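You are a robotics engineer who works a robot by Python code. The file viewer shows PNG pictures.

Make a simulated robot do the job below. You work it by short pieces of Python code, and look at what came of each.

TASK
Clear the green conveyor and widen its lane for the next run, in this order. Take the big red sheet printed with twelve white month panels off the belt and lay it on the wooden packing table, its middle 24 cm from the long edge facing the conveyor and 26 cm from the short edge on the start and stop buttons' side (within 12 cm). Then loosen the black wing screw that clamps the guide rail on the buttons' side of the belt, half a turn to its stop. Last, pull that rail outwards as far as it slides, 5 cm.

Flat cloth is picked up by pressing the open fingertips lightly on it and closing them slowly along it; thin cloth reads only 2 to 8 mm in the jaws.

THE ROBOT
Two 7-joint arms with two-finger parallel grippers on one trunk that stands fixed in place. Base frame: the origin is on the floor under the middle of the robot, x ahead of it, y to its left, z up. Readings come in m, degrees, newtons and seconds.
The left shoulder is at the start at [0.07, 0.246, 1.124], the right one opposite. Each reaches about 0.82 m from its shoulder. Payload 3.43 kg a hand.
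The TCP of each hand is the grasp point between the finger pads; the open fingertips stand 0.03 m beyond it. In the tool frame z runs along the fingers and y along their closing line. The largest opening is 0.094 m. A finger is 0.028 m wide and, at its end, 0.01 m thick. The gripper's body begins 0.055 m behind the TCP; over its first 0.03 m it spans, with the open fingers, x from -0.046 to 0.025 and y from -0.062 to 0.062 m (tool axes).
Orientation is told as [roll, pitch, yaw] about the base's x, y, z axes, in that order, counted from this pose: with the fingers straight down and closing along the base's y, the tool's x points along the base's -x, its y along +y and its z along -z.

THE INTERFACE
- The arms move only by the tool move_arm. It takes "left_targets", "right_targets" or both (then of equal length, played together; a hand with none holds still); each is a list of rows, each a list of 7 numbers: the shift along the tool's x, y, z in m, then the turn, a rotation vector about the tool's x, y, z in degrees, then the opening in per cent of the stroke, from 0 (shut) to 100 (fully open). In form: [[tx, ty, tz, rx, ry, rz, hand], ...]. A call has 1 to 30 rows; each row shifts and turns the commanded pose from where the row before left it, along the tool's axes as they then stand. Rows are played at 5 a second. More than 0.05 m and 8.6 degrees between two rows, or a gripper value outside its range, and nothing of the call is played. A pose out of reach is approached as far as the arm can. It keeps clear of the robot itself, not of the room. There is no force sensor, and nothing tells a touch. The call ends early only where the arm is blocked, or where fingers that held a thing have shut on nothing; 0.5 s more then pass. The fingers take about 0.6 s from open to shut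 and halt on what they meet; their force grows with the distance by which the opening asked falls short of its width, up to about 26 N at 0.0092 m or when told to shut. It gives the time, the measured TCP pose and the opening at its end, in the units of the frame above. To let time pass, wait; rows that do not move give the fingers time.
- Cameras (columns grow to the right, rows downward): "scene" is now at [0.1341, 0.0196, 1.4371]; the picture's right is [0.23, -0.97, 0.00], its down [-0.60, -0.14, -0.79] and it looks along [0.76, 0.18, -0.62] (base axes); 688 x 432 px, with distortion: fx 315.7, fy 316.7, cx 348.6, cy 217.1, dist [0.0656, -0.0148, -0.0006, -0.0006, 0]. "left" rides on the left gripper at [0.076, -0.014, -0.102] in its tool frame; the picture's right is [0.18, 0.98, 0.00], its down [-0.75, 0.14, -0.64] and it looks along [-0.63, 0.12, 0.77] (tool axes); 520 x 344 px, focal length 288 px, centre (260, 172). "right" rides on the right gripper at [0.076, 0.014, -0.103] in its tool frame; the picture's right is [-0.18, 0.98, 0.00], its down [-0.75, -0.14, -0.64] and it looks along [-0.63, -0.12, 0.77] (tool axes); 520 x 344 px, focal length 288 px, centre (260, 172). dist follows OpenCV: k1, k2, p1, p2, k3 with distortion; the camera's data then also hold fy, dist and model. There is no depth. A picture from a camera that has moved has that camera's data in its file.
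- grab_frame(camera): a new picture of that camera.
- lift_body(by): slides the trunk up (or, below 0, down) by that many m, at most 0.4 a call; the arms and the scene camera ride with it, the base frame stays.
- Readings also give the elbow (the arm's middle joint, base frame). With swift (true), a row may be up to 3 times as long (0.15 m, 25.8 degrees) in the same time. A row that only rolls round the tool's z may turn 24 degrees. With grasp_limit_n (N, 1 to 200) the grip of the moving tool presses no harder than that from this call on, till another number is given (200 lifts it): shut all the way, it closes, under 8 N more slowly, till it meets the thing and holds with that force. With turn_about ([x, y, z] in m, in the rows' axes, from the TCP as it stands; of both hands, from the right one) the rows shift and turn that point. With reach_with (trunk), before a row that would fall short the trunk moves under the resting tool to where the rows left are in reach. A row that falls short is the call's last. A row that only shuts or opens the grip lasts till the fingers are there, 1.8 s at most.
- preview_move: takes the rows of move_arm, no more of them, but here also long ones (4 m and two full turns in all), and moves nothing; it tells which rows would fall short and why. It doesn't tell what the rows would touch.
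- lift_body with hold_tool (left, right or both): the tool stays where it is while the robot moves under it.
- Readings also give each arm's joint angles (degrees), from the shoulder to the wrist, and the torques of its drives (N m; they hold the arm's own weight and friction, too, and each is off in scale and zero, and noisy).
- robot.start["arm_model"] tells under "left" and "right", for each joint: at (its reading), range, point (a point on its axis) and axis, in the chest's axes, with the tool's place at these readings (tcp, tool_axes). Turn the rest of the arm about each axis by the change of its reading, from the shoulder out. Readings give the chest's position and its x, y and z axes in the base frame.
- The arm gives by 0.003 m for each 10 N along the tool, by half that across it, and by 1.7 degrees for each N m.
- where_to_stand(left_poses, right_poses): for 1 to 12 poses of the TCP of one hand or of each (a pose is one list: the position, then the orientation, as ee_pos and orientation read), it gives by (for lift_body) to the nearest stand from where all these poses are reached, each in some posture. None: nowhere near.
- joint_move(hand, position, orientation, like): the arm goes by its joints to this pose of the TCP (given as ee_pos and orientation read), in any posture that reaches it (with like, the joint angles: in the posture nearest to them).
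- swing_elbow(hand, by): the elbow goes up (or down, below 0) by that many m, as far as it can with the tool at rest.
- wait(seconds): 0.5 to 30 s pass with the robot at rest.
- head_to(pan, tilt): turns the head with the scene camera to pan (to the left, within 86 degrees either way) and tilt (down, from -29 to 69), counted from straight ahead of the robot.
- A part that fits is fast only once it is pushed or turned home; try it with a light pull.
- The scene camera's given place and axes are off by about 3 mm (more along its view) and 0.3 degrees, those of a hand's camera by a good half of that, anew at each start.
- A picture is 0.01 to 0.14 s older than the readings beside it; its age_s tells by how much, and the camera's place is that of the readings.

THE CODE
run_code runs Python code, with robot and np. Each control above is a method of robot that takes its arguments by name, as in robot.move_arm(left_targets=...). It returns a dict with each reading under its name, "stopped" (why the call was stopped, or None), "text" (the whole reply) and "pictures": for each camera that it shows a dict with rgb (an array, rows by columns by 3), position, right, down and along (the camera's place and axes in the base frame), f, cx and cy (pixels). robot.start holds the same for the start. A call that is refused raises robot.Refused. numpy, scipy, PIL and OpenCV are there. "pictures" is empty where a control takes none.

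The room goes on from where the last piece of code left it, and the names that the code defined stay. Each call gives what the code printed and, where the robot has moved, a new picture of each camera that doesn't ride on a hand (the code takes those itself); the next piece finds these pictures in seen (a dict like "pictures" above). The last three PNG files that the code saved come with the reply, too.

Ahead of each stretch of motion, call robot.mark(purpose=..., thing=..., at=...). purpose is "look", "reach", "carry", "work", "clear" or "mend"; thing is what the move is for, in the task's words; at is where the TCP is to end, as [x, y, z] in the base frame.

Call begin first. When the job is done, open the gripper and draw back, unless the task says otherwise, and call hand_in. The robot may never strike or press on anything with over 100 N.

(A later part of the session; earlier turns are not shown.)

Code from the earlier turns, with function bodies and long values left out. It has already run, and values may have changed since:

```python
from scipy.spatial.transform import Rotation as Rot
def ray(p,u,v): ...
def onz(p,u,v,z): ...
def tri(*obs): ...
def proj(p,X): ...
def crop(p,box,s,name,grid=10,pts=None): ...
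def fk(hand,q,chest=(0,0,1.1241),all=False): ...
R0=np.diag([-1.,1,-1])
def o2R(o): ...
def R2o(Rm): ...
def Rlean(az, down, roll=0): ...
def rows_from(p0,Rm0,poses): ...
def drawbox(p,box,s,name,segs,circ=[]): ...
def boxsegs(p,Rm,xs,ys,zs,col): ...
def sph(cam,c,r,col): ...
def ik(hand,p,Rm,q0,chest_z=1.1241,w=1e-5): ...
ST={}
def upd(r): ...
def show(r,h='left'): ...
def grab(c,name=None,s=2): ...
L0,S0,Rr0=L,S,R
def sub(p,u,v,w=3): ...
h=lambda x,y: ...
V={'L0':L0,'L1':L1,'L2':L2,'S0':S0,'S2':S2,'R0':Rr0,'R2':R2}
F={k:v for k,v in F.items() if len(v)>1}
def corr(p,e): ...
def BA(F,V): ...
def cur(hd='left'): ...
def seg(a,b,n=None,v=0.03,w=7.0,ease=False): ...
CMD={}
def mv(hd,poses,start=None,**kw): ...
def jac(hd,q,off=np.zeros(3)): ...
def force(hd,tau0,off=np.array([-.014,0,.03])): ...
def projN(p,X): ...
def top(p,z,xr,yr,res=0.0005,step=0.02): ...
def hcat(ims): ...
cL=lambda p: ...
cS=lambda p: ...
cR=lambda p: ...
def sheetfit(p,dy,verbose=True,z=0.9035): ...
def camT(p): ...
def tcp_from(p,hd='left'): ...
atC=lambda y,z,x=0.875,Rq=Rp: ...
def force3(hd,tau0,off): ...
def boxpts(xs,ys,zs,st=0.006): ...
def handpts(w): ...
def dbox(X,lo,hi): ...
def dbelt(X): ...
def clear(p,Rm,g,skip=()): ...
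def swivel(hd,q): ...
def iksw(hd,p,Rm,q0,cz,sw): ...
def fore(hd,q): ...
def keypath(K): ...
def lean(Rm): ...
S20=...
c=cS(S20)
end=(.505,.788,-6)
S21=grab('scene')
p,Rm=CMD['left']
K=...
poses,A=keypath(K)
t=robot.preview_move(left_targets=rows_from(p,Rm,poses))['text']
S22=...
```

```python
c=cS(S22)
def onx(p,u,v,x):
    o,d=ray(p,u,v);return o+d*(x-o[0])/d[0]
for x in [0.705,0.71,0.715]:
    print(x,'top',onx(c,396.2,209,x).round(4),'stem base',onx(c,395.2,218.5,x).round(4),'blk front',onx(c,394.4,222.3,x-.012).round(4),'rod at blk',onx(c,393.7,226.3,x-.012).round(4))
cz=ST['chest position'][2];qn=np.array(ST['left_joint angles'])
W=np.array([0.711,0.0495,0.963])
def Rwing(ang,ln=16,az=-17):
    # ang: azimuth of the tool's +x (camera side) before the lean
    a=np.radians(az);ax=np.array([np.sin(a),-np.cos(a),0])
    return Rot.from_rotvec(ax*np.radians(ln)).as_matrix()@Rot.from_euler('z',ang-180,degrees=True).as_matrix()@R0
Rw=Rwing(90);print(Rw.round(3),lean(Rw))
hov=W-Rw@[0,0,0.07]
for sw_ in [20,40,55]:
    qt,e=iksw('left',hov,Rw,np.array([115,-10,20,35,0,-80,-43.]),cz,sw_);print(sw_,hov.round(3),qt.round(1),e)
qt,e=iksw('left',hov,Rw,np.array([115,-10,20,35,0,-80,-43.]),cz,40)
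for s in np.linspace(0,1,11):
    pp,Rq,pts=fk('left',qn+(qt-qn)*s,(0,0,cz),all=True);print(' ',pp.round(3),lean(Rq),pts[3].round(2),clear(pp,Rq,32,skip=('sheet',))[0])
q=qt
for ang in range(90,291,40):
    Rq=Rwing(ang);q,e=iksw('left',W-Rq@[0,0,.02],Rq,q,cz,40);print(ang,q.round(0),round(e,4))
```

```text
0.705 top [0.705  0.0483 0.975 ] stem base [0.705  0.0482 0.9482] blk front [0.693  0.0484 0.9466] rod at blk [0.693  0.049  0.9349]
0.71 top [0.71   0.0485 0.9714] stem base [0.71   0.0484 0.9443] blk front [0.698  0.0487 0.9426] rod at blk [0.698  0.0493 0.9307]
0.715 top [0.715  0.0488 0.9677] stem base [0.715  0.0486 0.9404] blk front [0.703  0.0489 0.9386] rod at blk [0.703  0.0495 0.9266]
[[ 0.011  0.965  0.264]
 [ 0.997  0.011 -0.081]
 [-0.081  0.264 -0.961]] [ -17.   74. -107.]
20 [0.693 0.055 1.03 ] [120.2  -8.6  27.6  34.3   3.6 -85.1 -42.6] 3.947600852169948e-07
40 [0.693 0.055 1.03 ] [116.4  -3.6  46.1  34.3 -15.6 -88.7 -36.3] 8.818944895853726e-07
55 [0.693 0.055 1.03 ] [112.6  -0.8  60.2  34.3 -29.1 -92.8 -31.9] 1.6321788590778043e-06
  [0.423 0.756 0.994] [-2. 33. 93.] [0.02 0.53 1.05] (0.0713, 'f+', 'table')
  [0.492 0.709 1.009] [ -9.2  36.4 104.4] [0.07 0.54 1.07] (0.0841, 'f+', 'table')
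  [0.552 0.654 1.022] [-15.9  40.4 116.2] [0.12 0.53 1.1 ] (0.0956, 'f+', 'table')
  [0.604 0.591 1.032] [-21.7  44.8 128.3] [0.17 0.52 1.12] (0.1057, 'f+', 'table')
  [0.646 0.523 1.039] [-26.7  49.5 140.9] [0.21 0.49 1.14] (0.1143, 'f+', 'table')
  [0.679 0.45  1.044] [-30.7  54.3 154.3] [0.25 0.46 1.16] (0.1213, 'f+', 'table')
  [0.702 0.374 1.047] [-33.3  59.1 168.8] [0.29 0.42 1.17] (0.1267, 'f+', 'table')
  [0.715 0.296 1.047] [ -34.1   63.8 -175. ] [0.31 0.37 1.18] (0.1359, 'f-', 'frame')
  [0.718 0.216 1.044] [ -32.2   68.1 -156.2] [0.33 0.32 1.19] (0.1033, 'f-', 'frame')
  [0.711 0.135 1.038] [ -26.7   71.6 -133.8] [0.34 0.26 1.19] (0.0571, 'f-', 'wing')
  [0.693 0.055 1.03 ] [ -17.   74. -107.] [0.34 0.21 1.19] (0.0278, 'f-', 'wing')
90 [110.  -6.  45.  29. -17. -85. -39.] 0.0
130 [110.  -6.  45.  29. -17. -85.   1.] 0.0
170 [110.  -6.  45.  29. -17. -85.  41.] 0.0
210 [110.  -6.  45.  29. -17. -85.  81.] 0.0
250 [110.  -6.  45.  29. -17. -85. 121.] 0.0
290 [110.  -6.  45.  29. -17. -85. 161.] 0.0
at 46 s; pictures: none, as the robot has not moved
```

```python
qt,e=iksw('left',hov,Rw,np.array([115,-10,20,35,0,-80,-43.]),cz,32)
robot.mark(purpose='reach',thing='black wing screw',at=(W-Rw@[0,0,.02]).round(4).tolist())
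r=robot.joint_move(hand='left',position=hov.tolist(),orientation=R2o(Rw).tolist(),like=qt.round(1).tolist());show(r);CMD['left']=(hov,Rw)
L23=grab('left','a.png');S23=grab('scene')
crop(cL(L23),(190,30,340,170),8,'b.png',pts=[W])
crop(cS(S23),(350,150,450,255),9,'c.png',pts=[W]+[cur()[0]+cur()[1]@np.array([sx*.014,sy*.025,.03]) for sx in(-1,1) for sy in (-1,1)])
```

```text
t 49.8 stopped None pos [0.6922, 0.0539, 1.0293] ori [15.0, -4.6, -90.6] grip 0.0306 
 q [117.7, -5.4, 39.4, 33.9, -8.5, -87.5, -38.6] tau [21.9, 0.59, 4.17, -8.54, 0.07, 0.31, -0.15] elbow [0.3354, 0.2001, 1.1923] chest [0.0012, 0.0011, 1.0784]
at 50 s; pictures: scene, a.png, b.png, c.png
```

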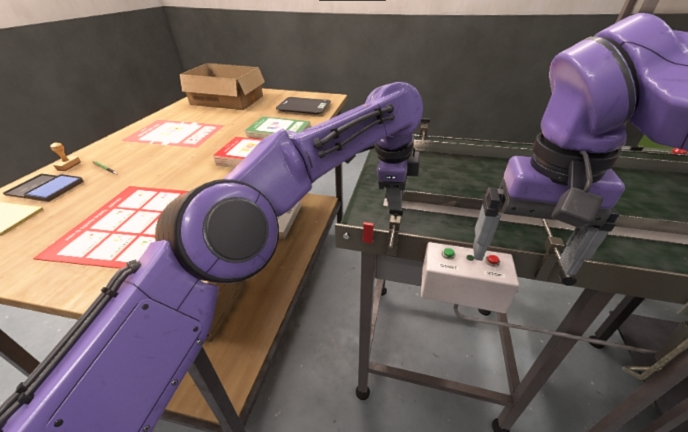

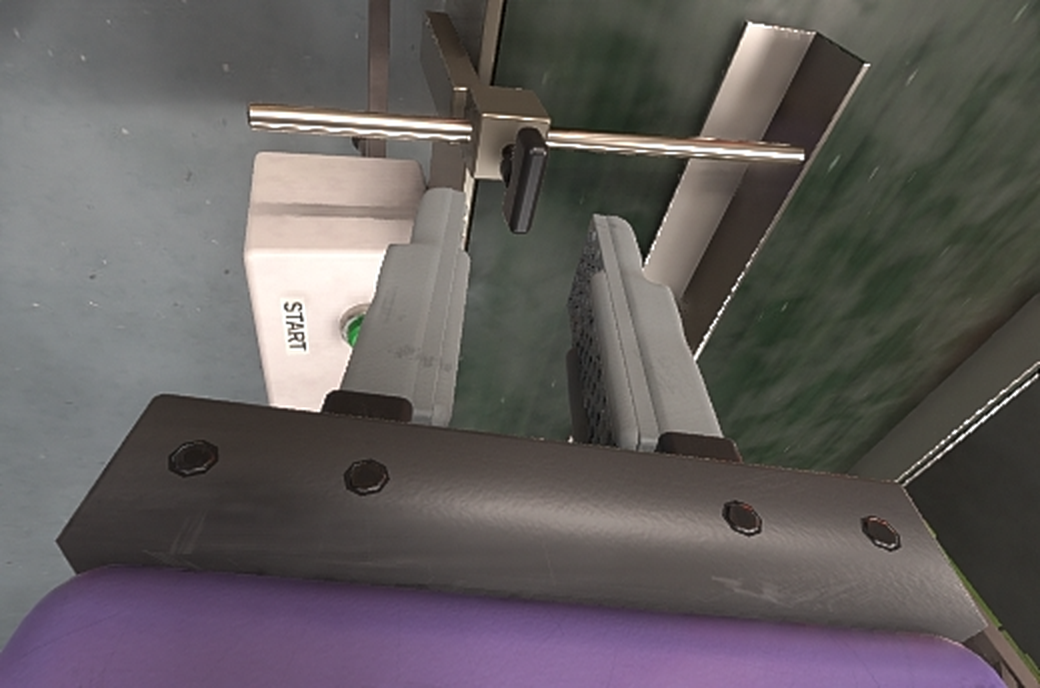

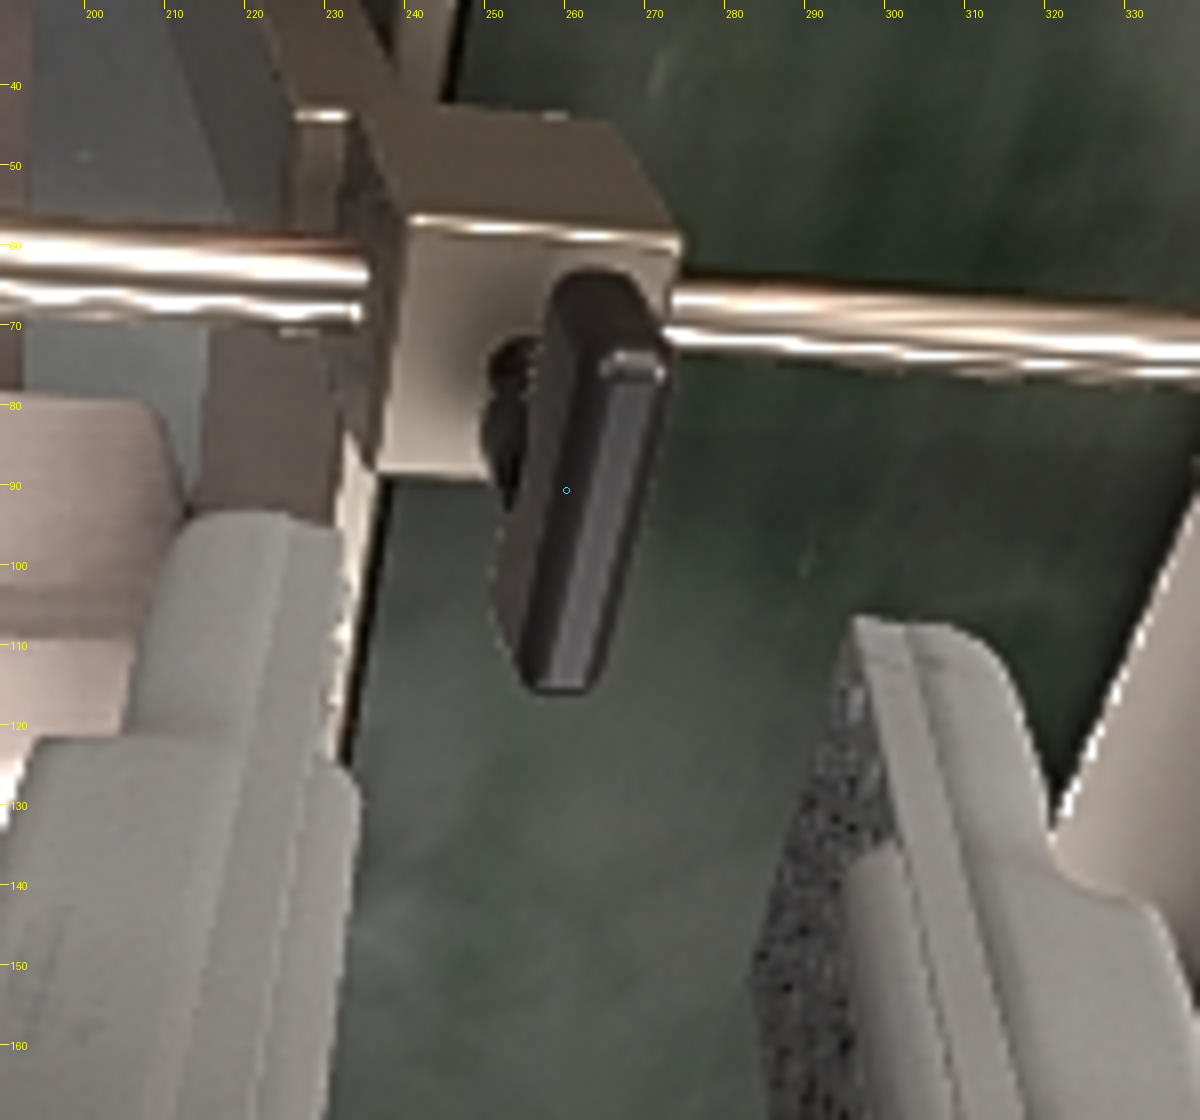

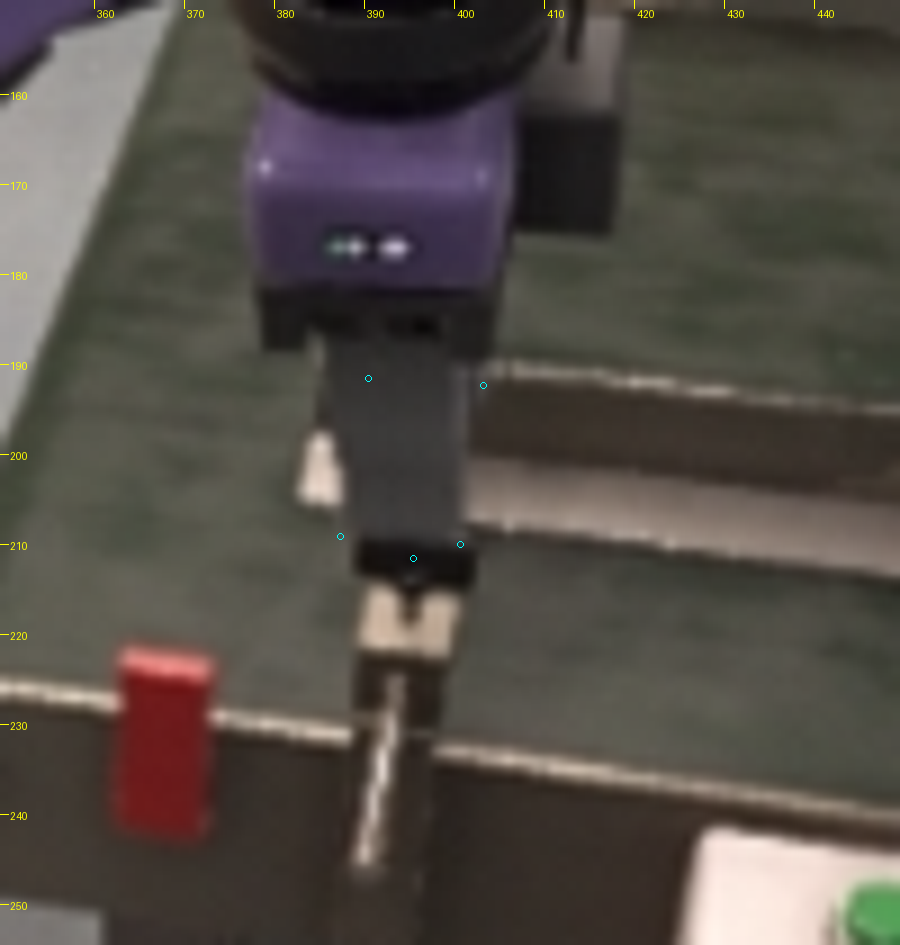

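```python
V['L23']=L23;V['S22']=S22
F['blk1'].update({'L23':(240.3,56.5),'S22':(389.3,221.8)})
F['blk2'].update({'L23':(236.7,88.5),'S22':(399.5,222.8)})
F['rodend'].update({'L23':h(249,116),'S22':(390.5,246.3)});F['rodend']['S0']=(389,261.3);F['rodend']['S2']=(394,212.7)
F['railtop'].update({'L23':h(870,67)})
F['wtopL']={'L23':(268.6,75),'S22':(389.4,208.3)}
F['wtopR']={'L23':(259.2,115.5),'S22':(402.8,209.8)}
F['footc']={'L23':h(746,23),'S22':(382.5,205.3),'S0':(381.5,218.3),'S2':(384.7,175)}
E,XP=BA(F,V)
c=cL(L23)
zt=(XP['wtopL'][2]+XP['wtopR'][2])/2
a,b=onz(c,268.6,75,zt),onz(c,259.2,115.5,zt);print(a,b,(a+b)/2,np.degrees(np.arctan2(a[1]-b[1],a[0]-b[0])))
zb=(XP['blk1'][2]+XP['blk2'][2])/2
print([onz(c,u,v,zb).round(4) for u,v in [(240.3,56.5),(236.7,88.5),(274.7,59.7)]])
print({k:(v[:3].round(4),np.degrees(v[3:]).round(2)) for k,v in E.items()})
```

```text
rms 0.41343877039602556
corner [0.8513 0.1757 0.9028] [0.0016 0.0006 0.0028]
dec_nl [0.87   0.137  0.9029] [0.0016 0.0006 0.0024]
dec_fl [0.9493 0.1376 0.9038] [0.0022 0.0006 0.0023]
dec_fr [0.9467 0.0804 0.9077] [0.0023 0.0011 0.0024]
nov_nl [0.9593 0.1377 0.904 ] [0.0023 0.0006 0.0024]
nov_nr [0.9589 0.0797 0.9049] [0.0024 0.0011 0.0024]
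nov_fl [1.0393 0.1379 0.904 ] [0.0031 0.0007 0.0026]
nov_fr [1.0396 0.0796 0.904 ] [0.0031 0.0011 0.0026]
aug_nr [0.9602 0.0113 0.9041] [0.0022 0.0016 0.0022]
aug_fr [1.0399 0.0121 0.9045] [0.0035 0.002  0.0028]
feb_nr [ 0.9613 -0.1256  0.9041] [0.0019 0.002  0.0019]
far_l [1.1445 0.1771 0.9063] [0.0056 0.001  0.0042]
far_r [ 1.1479 -0.1741  0.9043] [0.0038 0.0027 0.0029]
oct_fl [1.1254 0.1388 0.907 ] [0.0048 0.0009 0.0037]
railtop [0.8468 0.0891 0.9347] [0.0014 0.0008 0.0021]
green [ 0.6705 -0.0747  0.9054] [0.0014 0.0011 0.002 ]
framec [0.7082 0.1929 0.9042] [0.0018 0.0008 0.0025]
framelow [0.7053 0.1933 0.8298] [0.0019 0.0009 0.0028]
rodend [0.6307 0.0489 0.9303] [0.0007 0.0007 0.0016]
foot [0.7206 0.1065 0.0184] [0.0038 0.0021 0.0115]
k1 [0.5722 0.4261 0.8853] [0.0017 0.0024 0.0043]
k2 [0.7241 0.5349 0.8867] [0.0047 0.0051 0.0065]
k3 [0.6964 0.5851 0.8862] [0.0041 0.0055 0.0061]
k4 [0.7472 0.741  0.887 ] [0.0055 0.0087 0.0071]
k5 [0.6554 0.5601 0.8869] [0.0032 0.0048 0.0057]
wing [0.7177 0.0501 0.9585] [0.0088 0.0011 0.0062]
wingL [0.7178 0.0651 0.9572] [0.0089 0.0012 0.0063]
wingR [0.7187 0.0349 0.9589] [0.0088 0.0011 0.0062]
blk1 [0.701  0.0607 0.9401] [0.0009 0.0008 0.0017]
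blk2 [0.702  0.0376 0.9402] [0.0009 0.0009 0.0017]
redtop [0.7028 0.1218 0.9283] [0.002  0.0008 0.0025]
sep_fl [0.9488 0.0702 0.9047] [0.0022 0.0011 0.0023]
jun_fl [ 9.529e-01 -7.000e-04  9.015e-01] [0.0043 0.004  0.0042]
wtopL [0.7113 0.0643 0.9699] [0.0011 0.001  0.0021]
wtopR [0.7118 0.0354 0.969 ] [0.0012 0.0015 0.0023]
footc [0.8077 0.09   0.9065] [0.0019 0.0007 0.0024]
[0.71151016 0.06411197 0.96944814] [0.71151371 0.03581546 0.96944814] [0.71151194 0.04996371 0.96944814] 90.00717203902738
[array([0.701 , 0.0606, 0.9402]), array([0.7019, 0.0377, 0.9402]), array([0.7248, 0.0605, 0.9402])]
{'L': (array([-0.0001, -0.0004, -0.0002]), array([ 0.09,  0.02, -0.11])), 'S': (array([-0.0017, -0.0018,  0.0002]), array([ 0.07, -0.17,  0.18])), 'R': (array([ 0.0001, -0.0008,  0.0024]), array([ 0.06, -0.01, -0.02]))}
at 50 s; pictures: none, as the robot has not moved
```

```python
W=np.array([0.7125,0.0494,0.9625]);pw=W-Rw@[0,0,0.0235]
p,Rm=CMD['left']
poses=seg((p,Rm,32),(pw,Rw,24),n=5,ease=True)
print(robot.preview_move(left_targets=rows_from(p,Rm,poses+[(pw,Rwing(90+a),0) for a in range(20,201,20)]))['text'])
r=mv('left',poses);tauW=np.array(r['left_joint torques'])
L24=grab('left','a.png')
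r=mv('left',[(pw,Rw,0)])
L25=grab('left','b.png');S25=grab('scene');crop(cS(S25),(350,160,450,255),9,'c.png',pts=[W])
```

```text
every row is in reach
t 51.3 stopped None pos [0.7067, 0.0512, 0.9842] ori [15.3, -4.6, -90.7] grip 0.0236 
 q [111.4, -7.7, 37.8, 28.9, -10.1, -84.1, -41.1] tau [22.82, -0.07, 3.23, -8.32, 0.02, 0.31, -0.17] elbow [0.3426, 0.1901, 1.1605] chest [0.0013, 0.0008, 1.0784]
 err mm [ 0.4 -0.1 -0.9] rot deg [ 0.02  0.03 -0.08]
t 51.8 stopped None pos [0.7041, 0.0513, 0.984] ori [15.0, -4.4, -91.0] grip 0.0136 
 q [111.0, -7.8, 38.0, 28.1, -9.7, -85.2, -41.2] tau [23.16, 0.41, 3.24, -8.85, -0.01, 0.54, 0.14] elbow [0.3451, 0.1888, 1.163] chest [0.0007, 0.0009, 1.0784]
 err mm [-2.2  0.  -1.1] rot deg [ 0.23  0.33 -0.4 ]
at 52 s; pictures: scene, a.png, b.png, c.png
```

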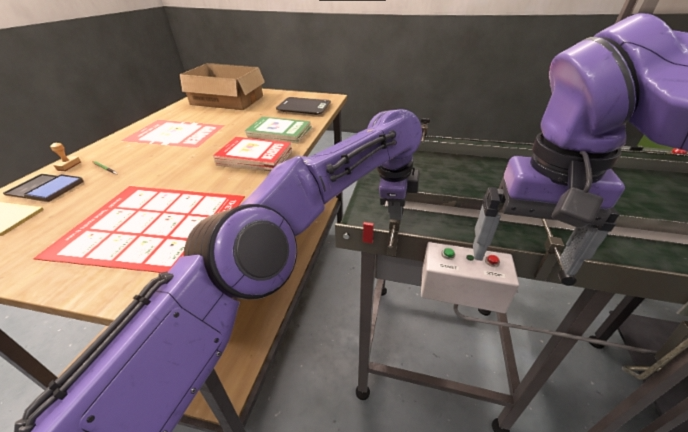

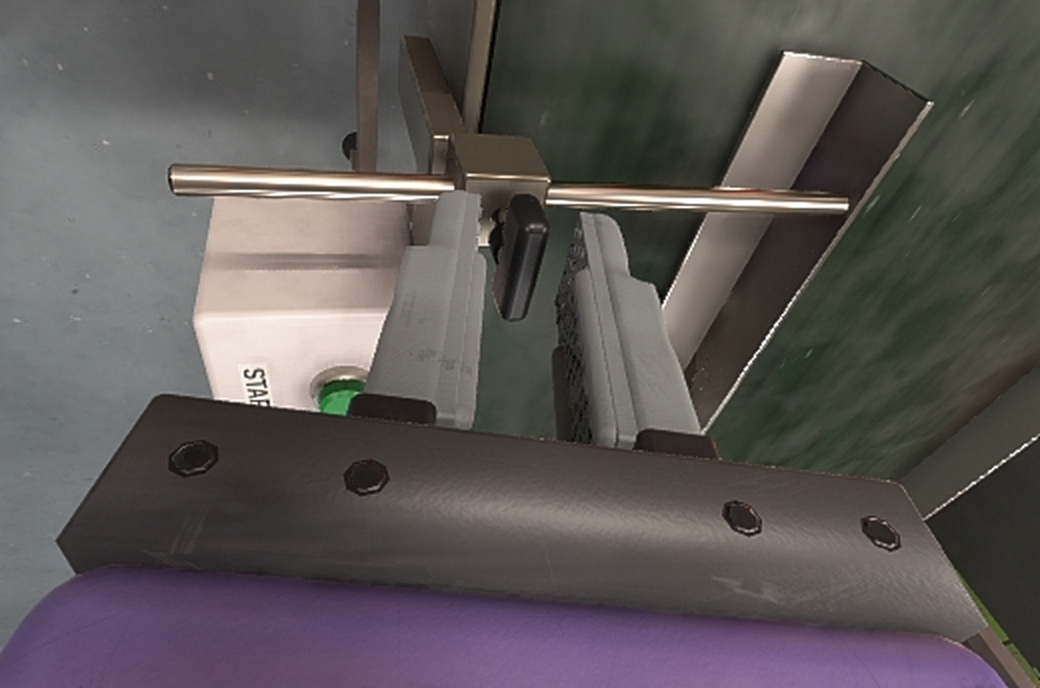

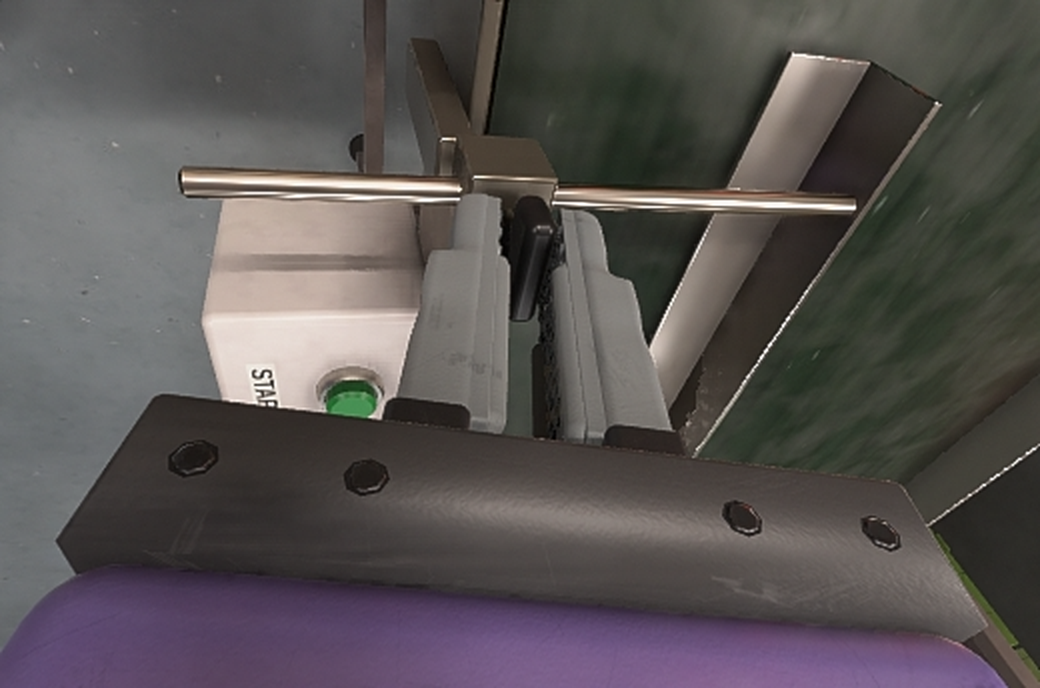

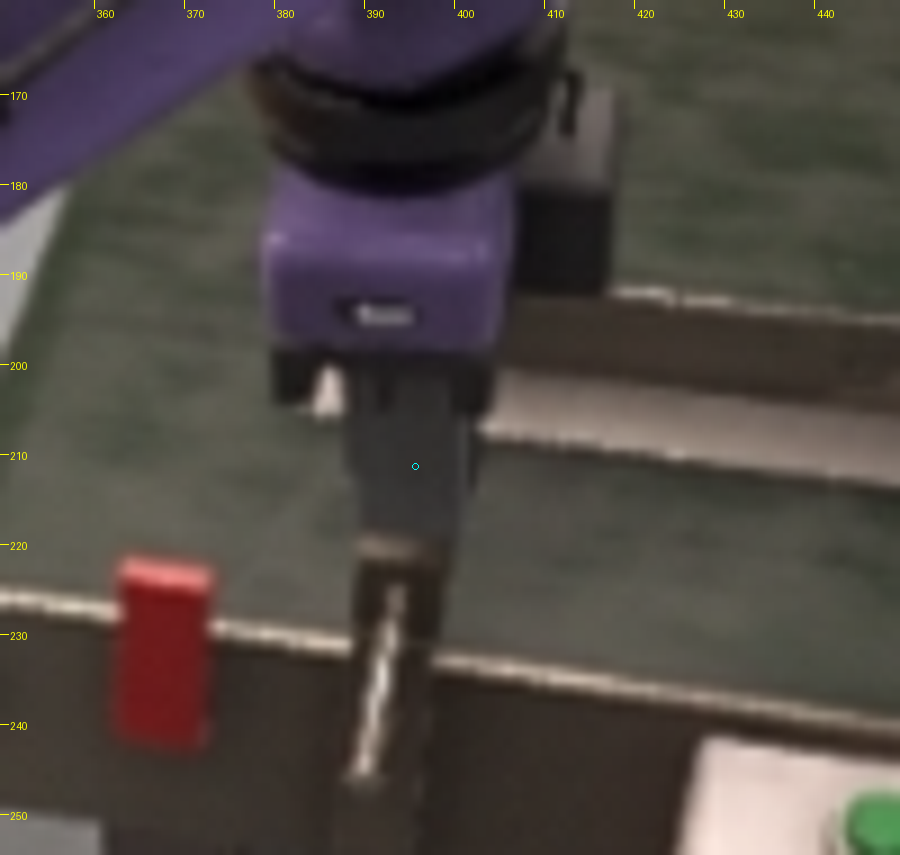

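```python
pw=pw+[-0.001,0,0.0005]
robot.mark(purpose='work',thing='black wing screw',at=pw.round(4).tolist())
r=mv('left',[(pw,Rwing(90+a),0) for a in (5,12,20,28)])
L26=grab('left','a.png')
```

```text
t 53.4 stopped None pos [0.7075, 0.0499, 0.9862] ori [11.6, -10.7, -64.4] grip 0.0161 
 q [111.7, -8.8, 34.1, 27.9, -5.7, -84.6, -15.2] tau [20.42, 2.09, 1.36, -6.4, 0.14, -0.31, 0.96] elbow [0.3438, 0.1835, 1.1597] chest [0.0007, -0.0012, 1.0795]
 err mm [ 2.2 -1.4  0.6] rot deg [ 0.54  0.12 -1.24]
at 53 s; pictures: scene, a.png
```

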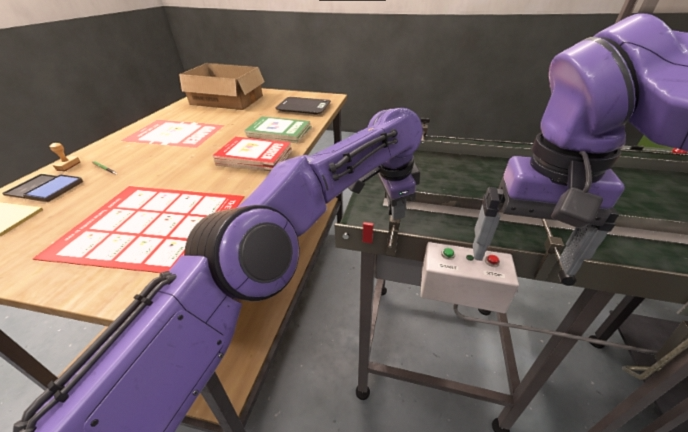

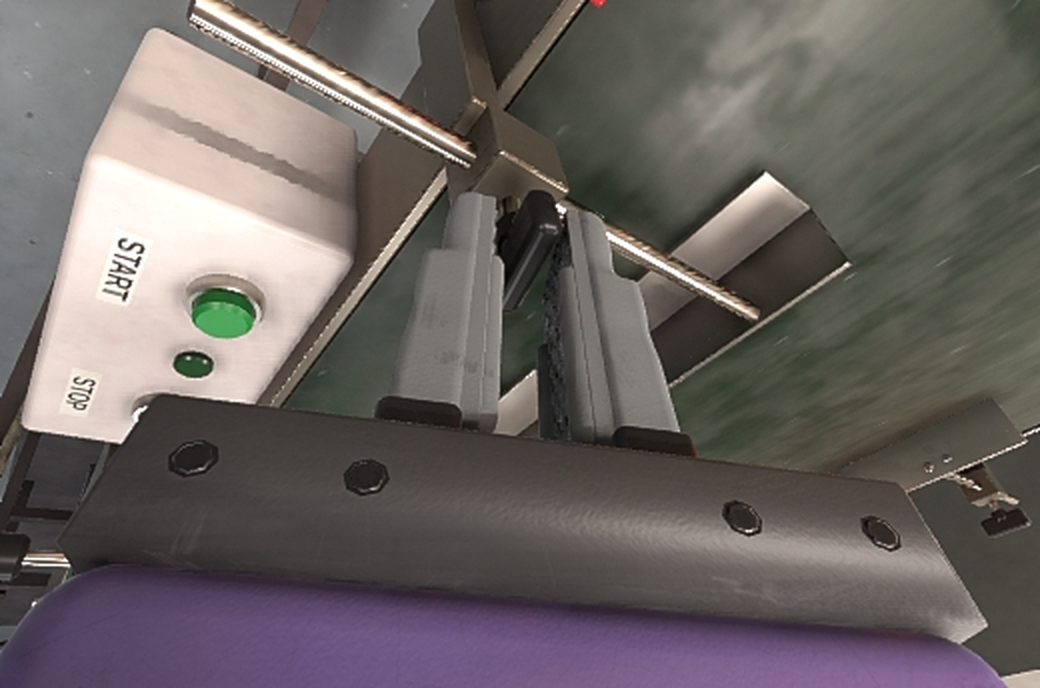

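```python
hcat([top(cL(p),0.969,(0.675,0.75),(0.012,0.087),0.00015,0.01) for p in (L24,L25,L26)]).save('a.png')
crop(L26,(215,70,315,180),10,'b.png')
```

```text
at 53 s; pictures: a.png, b.png
```

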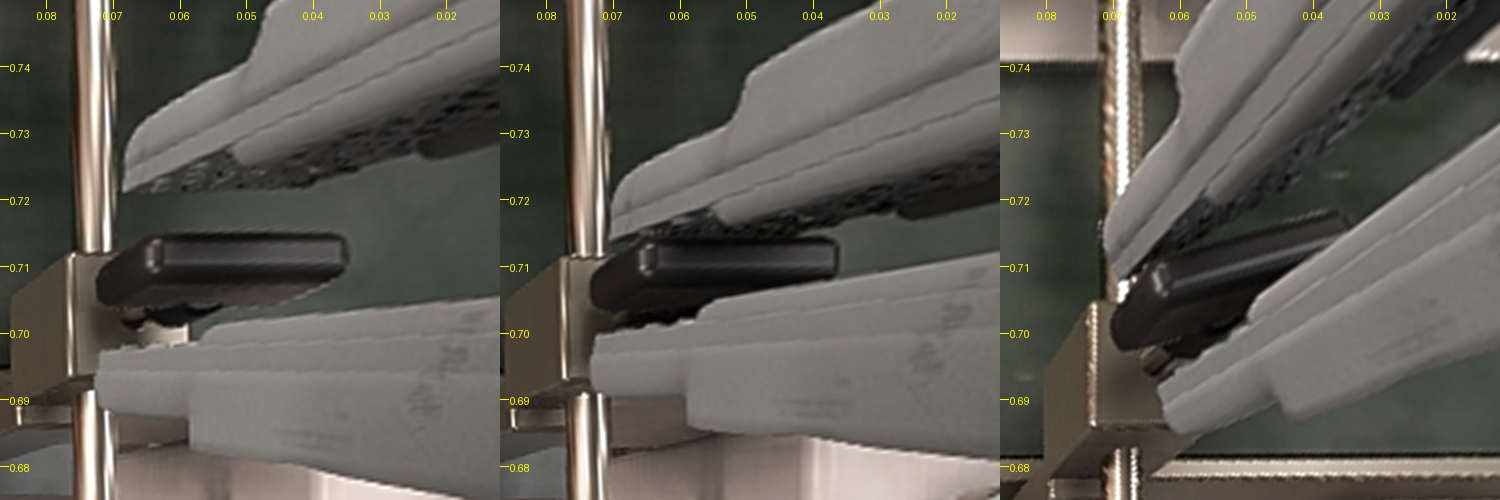

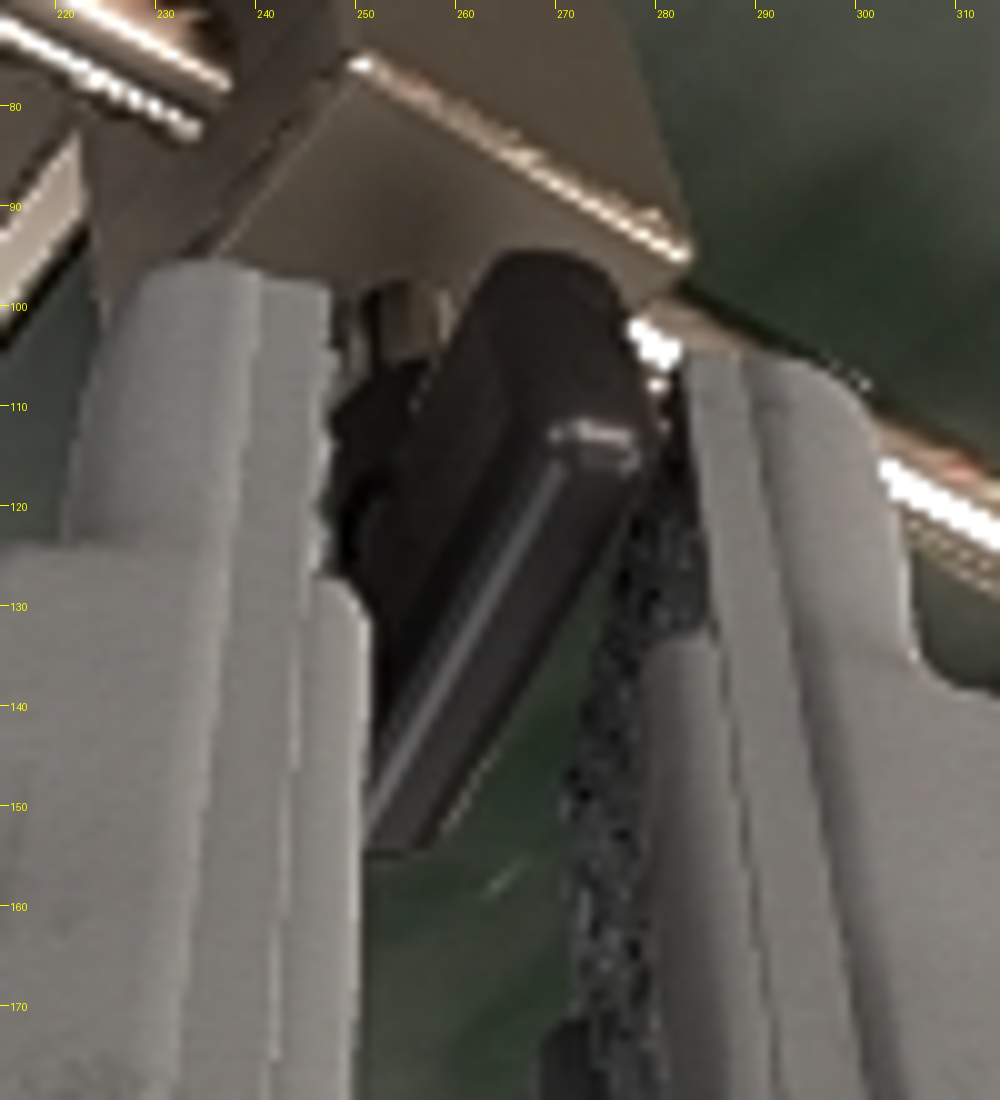

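```python
r=mv('left',[(pw,Rwing(90+a),0) for a in np.linspace(28,110,10)[1:]])
L27=grab('left','b.png')
hcat([top(cL(p),0.969,(0.675,0.75),(0.012,0.087),0.00015,0.01) for p in (L26,L27)]).save('a.png')
```

```text
t 55.8 stopped None pos [0.7066, 0.0535, 0.9889] ori [-9.4, -13.3, 21.1] grip 0.0121 
 q [114.1, -11.5, 22.1, 29.2, 6.1, -82.2, 64.8] tau [20.89, -0.31, 3.23, -6.64, 0.92, 0.19, 0.07] elbow [0.3368, 0.1777, 1.1688] chest [-0.0002, -0.0005, 1.0787]
 err mm [1.3 2.2 3.3] rot deg [ 0.57 -0.41  0.09]
at 56 s; pictures: scene, b.png, a.png
```

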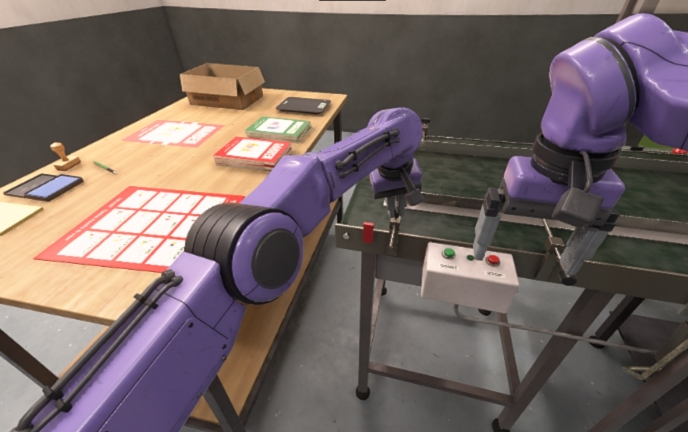

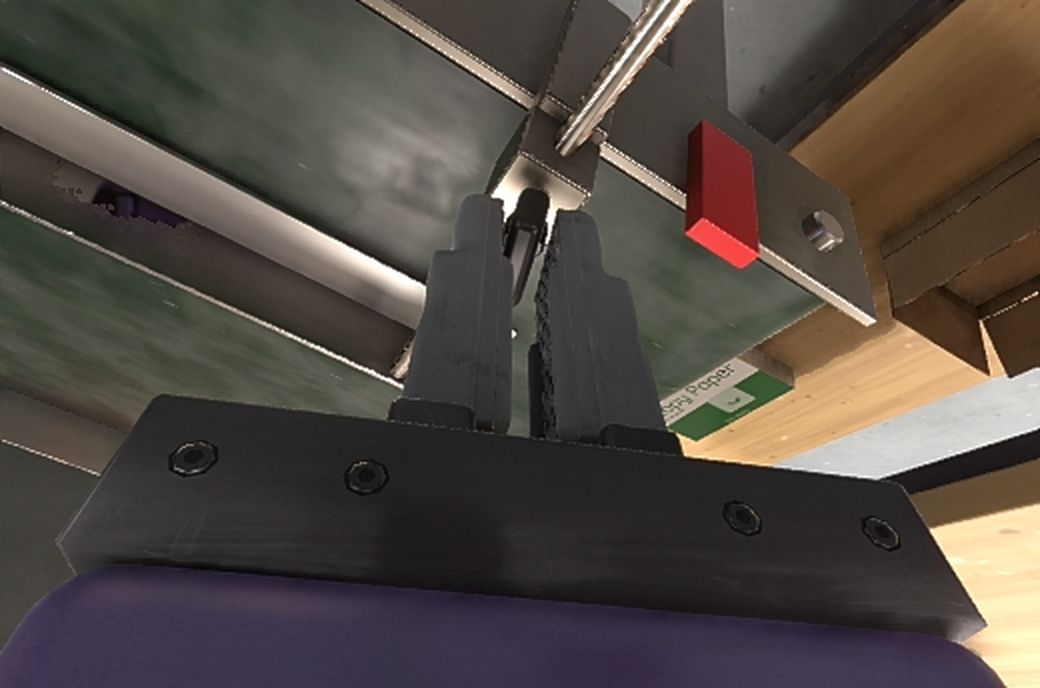

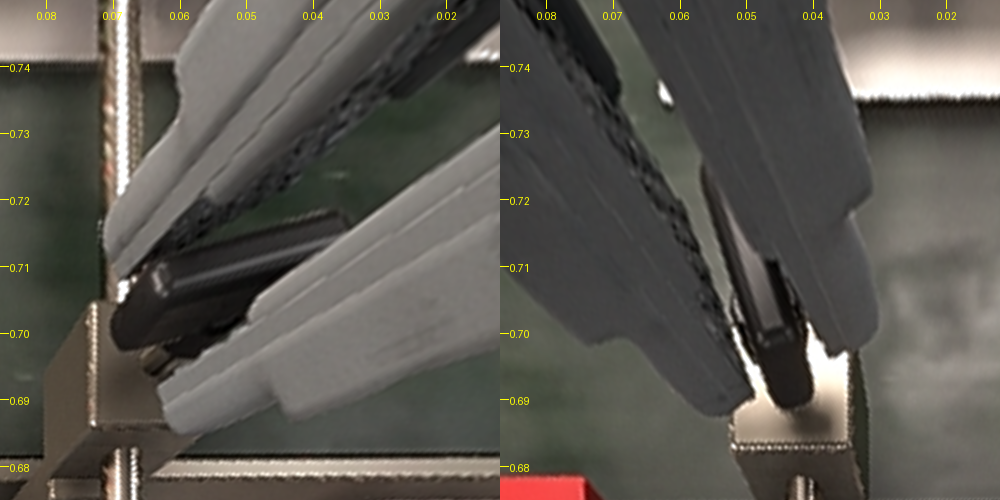

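```python
r=mv('left',[(pw,Rwing(90+a),0) for a in (119,129,139,149,159,168,176,182,186)])
L28=grab('left','b.png')
hcat([top(cL(p),0.969,(0.675,0.75),(0.012,0.087),0.00015,0.01) for p in (L24,L28)]).save('a.png')
```

```text
t 58.1 stopped None pos [0.7051, 0.0533, 0.9886] ori [-14.8, 5.5, 94.0] grip 0.0139 
 q [114.7, -14.0, 12.5, 28.7, 17.4, -82.4, 137.0] tau [18.57, -0.64, 1.67, -7.06, 0.79, 0.42, 0.75] elbow [0.3358, 0.1703, 1.1695] chest [-0.0007, -0.0006, 1.0787]
 err mm [-0.2  2.   3. ] rot deg [ 0.68  0.04 -1.2 ]
at 58 s; pictures: scene, b.png, a.png
```

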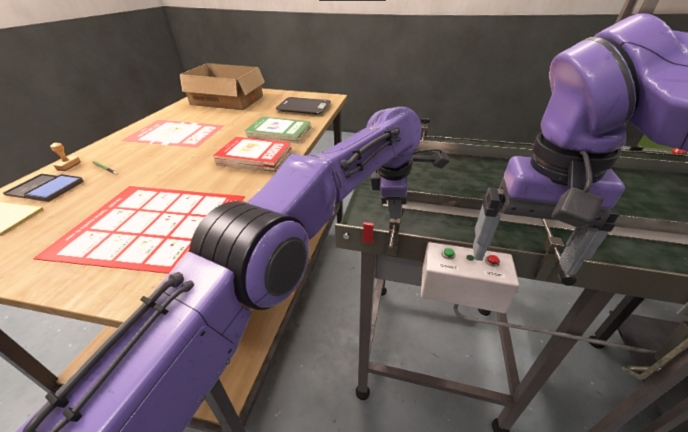

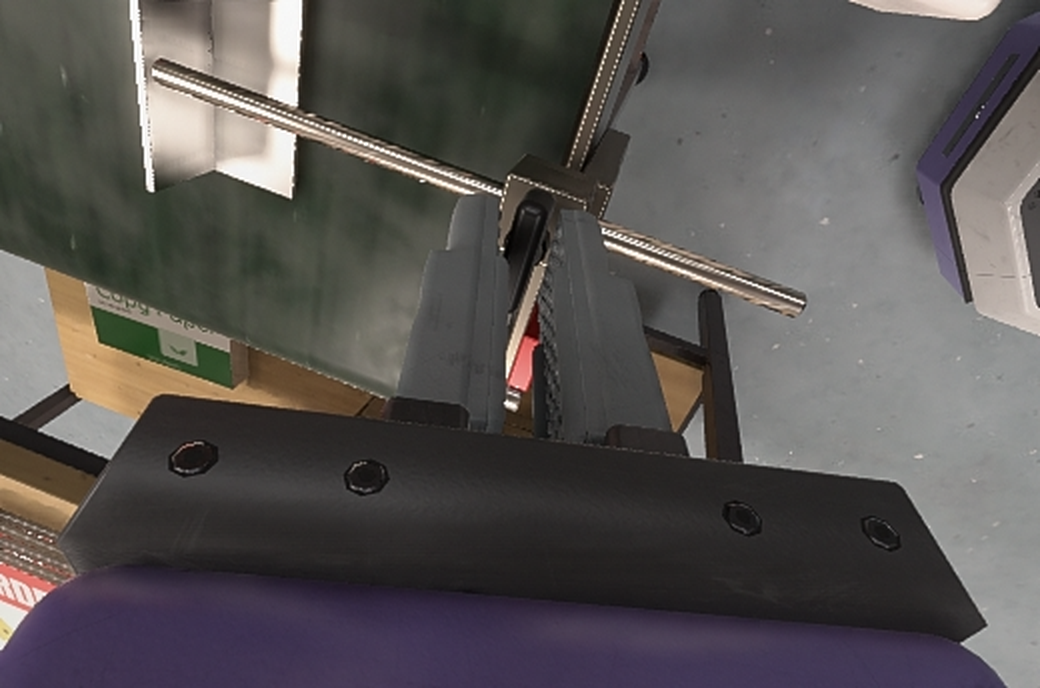

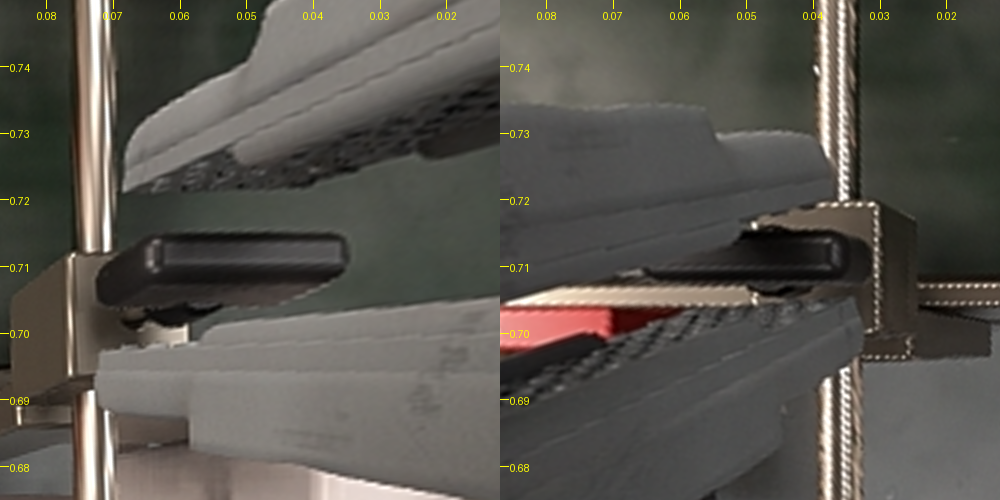

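```python
c=cS(S0)
for z in [0.928,0.93,0.932]:
    print(z,[onz(c,u,v,z).round(4).tolist() for u,v in [(532,221.5),(546.7,263.5),(554.7,286),(558.7,296.5),(551.3,295.8),(566,296)]])
print(tri((c,554.7,285),(cR(Rr0),180,166.5)),tri((c,546.7,262.5),(cR(Rr0),193.5,196)))
S28=grab('scene');crop(S28,(510,200,620,300),9,'a.png');crop(S0,(520,240,590,310),13,'b.png')
pl,Rl=CMD['left'];pr,Rr=cur('right');print(pr,ST['right_joint angles'])
kn=np.array([0.622,-0.282,0.938])
print(robot.preview_move(right_targets=rows_from(pr,Rr,[(kn+[0,0,.07],R0,60),(kn,R0,60),(kn-[.06,0,0],R0,0),(kn+[-.08,0,.12],R0,60)]))['text'])
```

```text
0.928 [[0.8515, -0.2821, 0.928], [0.7042, -0.2817, 0.928], [0.6415, -0.2816, 0.928], [0.6153, -0.2819, 0.928], [0.6138, -0.2689, 0.928], [0.6199, -0.2955, 0.928]]
0.93 [[0.8487, -0.281, 0.93], [0.702, -0.2805, 0.93], [0.6395, -0.2804, 0.93], [0.6135, -0.2807, 0.93], [0.6119, -0.2677, 0.93], [0.618, -0.2943, 0.93]]
0.932 [[0.8459, -0.2798, 0.932], [0.6998, -0.2794, 0.932], [0.6375, -0.2792, 0.932], [0.6116, -0.2795, 0.932], [0.61, -0.2666, 0.932], [0.6161, -0.293, 0.932]]
(array([ 0.637 , -0.2781,  0.9353]), [0.0002, 0.0002]) (array([ 0.6975, -0.2777,  0.9367]), [0.0005, 0.0005])
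[ 0.4717 -0.1261  1.1211] [147.1, 27.7, 54.7, 91.5, 103.4, 108.1, -167.3]
right hand would fall short: row 1, 2, 3, 4 (row 1: joint 7 at its end (1 is at the shoulder); short by 0.16 m and 1.0 degrees; another posture of the arm reaches the last pose; with reach_with the robot looks for a place from which the rows are in reach)
at 58 s; pictures: scene, a.png, b.png
```

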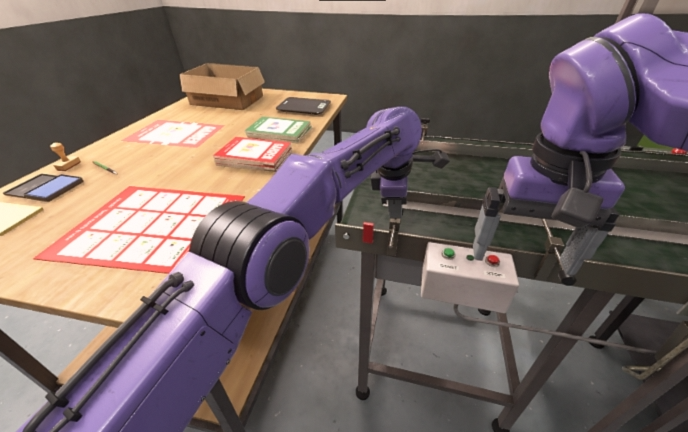

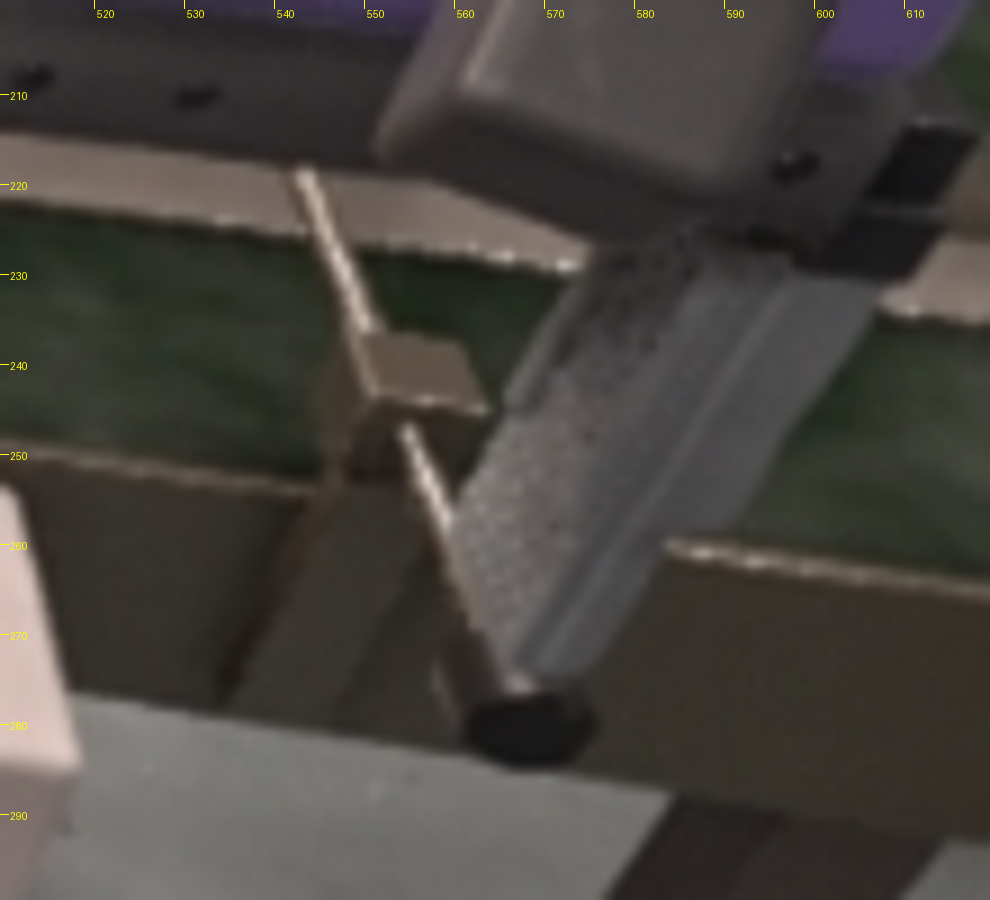

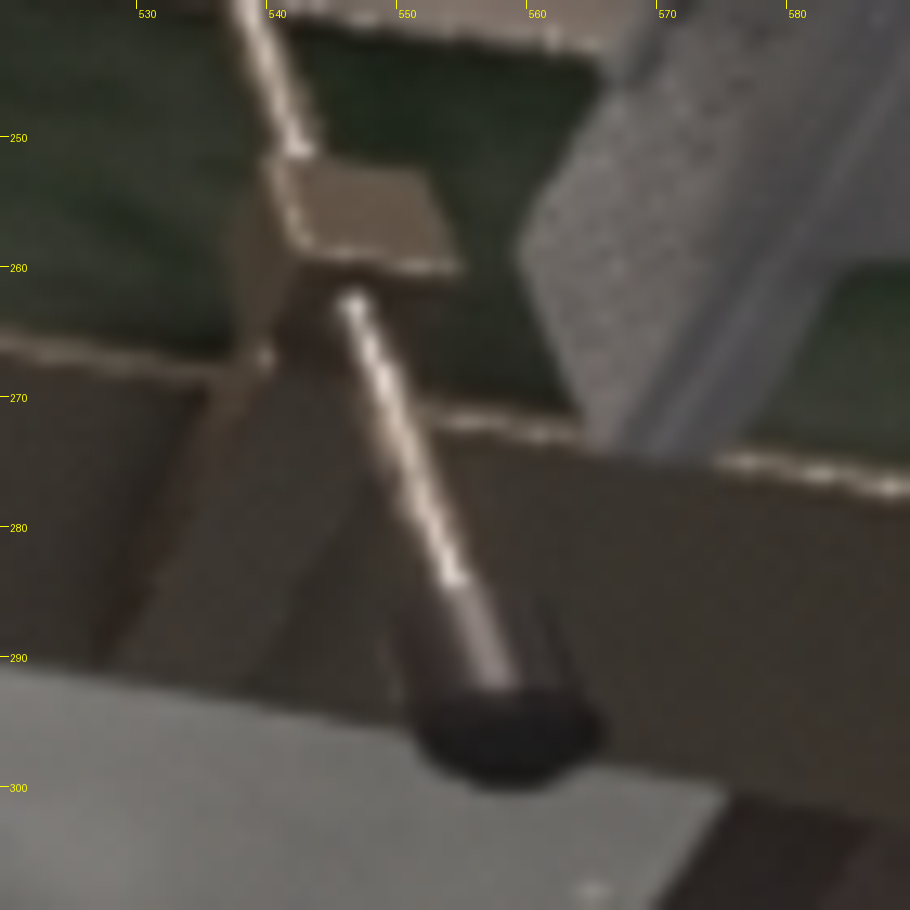

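```python
Rl2=Rwing(90+182);zt=Rl2[:,2]
posesL=[(pl+[0,0.001,0.002],Rl2,36)]+[(pl-zt*d+np.array(o),Rl2,36) for d,o in [(0.012,(0,0,0)),(0.035,(0,0,0)),(0.06,(-.008,.008,0)),(0.08,(-.03,.03,0)),(0.095,(-.055,.058,0)),(0.105,(-.08,.085,0)),(0.11,(-.095,.105,0)),(0.112,(-.10,.112,0))]]
kn=np.array([0.625,-0.281,0.929]);hv=kn+[0,0,0.075]
Rk=R0@Rot.from_euler('z',180,degrees=True).as_matrix()
N=23;w=np.r_[.5,np.ones(N-2),.5];s=np.cumsum(w)/w.sum()
posesR=[]
for si in s:
    e=0.5*si+0.5*(3*si**2-2*si**3)
    posesR.append((pr+(hv-pr)*e,R0@Rot.from_euler('z',180*si,degrees=True).as_matrix(),100-45*si))
t1=robot.preview_move(left_targets=rows_from(pl,Rl,posesL))['text'];print(t1)
t2=robot.preview_move(right_targets=rows_from(pr,Rr,posesR+[(kn+[0,0,.01],Rk,55),(kn+[-.06,0,.01],Rk,0),(kn+[-.08,0,.13],Rk,55)]))['text'];print(t2)
if 'every row' in t1 and 'every row' in t2:
    robot.mark(purpose='clear',thing='black wing screw',at=posesL[-1][0].round(3).tolist())
    r=mv('left',posesL)
    S29=grab('scene')
    robot.mark(purpose='reach',thing='guide rail',at=(kn+[0,0,.01]).tolist())
    r=mv('right',posesR,start=cur('right'))
    R30=grab('right','a.png');S30=grab('scene');crop(S30,(350,160,640,310),4,'c.png',grid=20)
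    top(cR(R30),0.929,(0.58,0.70),(-0.34,-0.22),0.0002,0.01).save('b.png')
```

```text
every row is in reach
every row is in reach
t 60.4 stopped None pos [0.5749, 0.1726, 1.0919] ori [-15.3, 5.3, 91.2] grip 0.0338 
 q [158.4, 4.9, 14.0, 85.9, 9.9, -68.4, 124.4] tau [15.56, 0.0, 2.15, -9.13, 0.19, 0.21, -0.06] elbow [0.2017, 0.2642, 1.3366] chest [-0.0003, -0.0008, 1.0786]
 err mm [-0.9  0.3 -1.4] rot deg [-0.15 -0.13 -0.1 ]
t 65.5 stopped None pos [0.6262, -0.2818, 1.0053] ori [0.0, -0.1, -180.0] grip 0.053 
 q [128.3, 23.9, 34.2, 60.8, 109.8, 96.5, -14.6] tau [22.2, -2.81, 2.89, -5.17, -0.02, -0.05, 0.07] elbow [0.2954, -0.349, 1.2277] chest [-0.0009, -0.0016, 1.0802]
 err mm [ 1.2 -0.8  1.3] rot deg [-0.   0.1 -0. ]
at 66 s; pictures: scene, a.png, c.png, b.png
```

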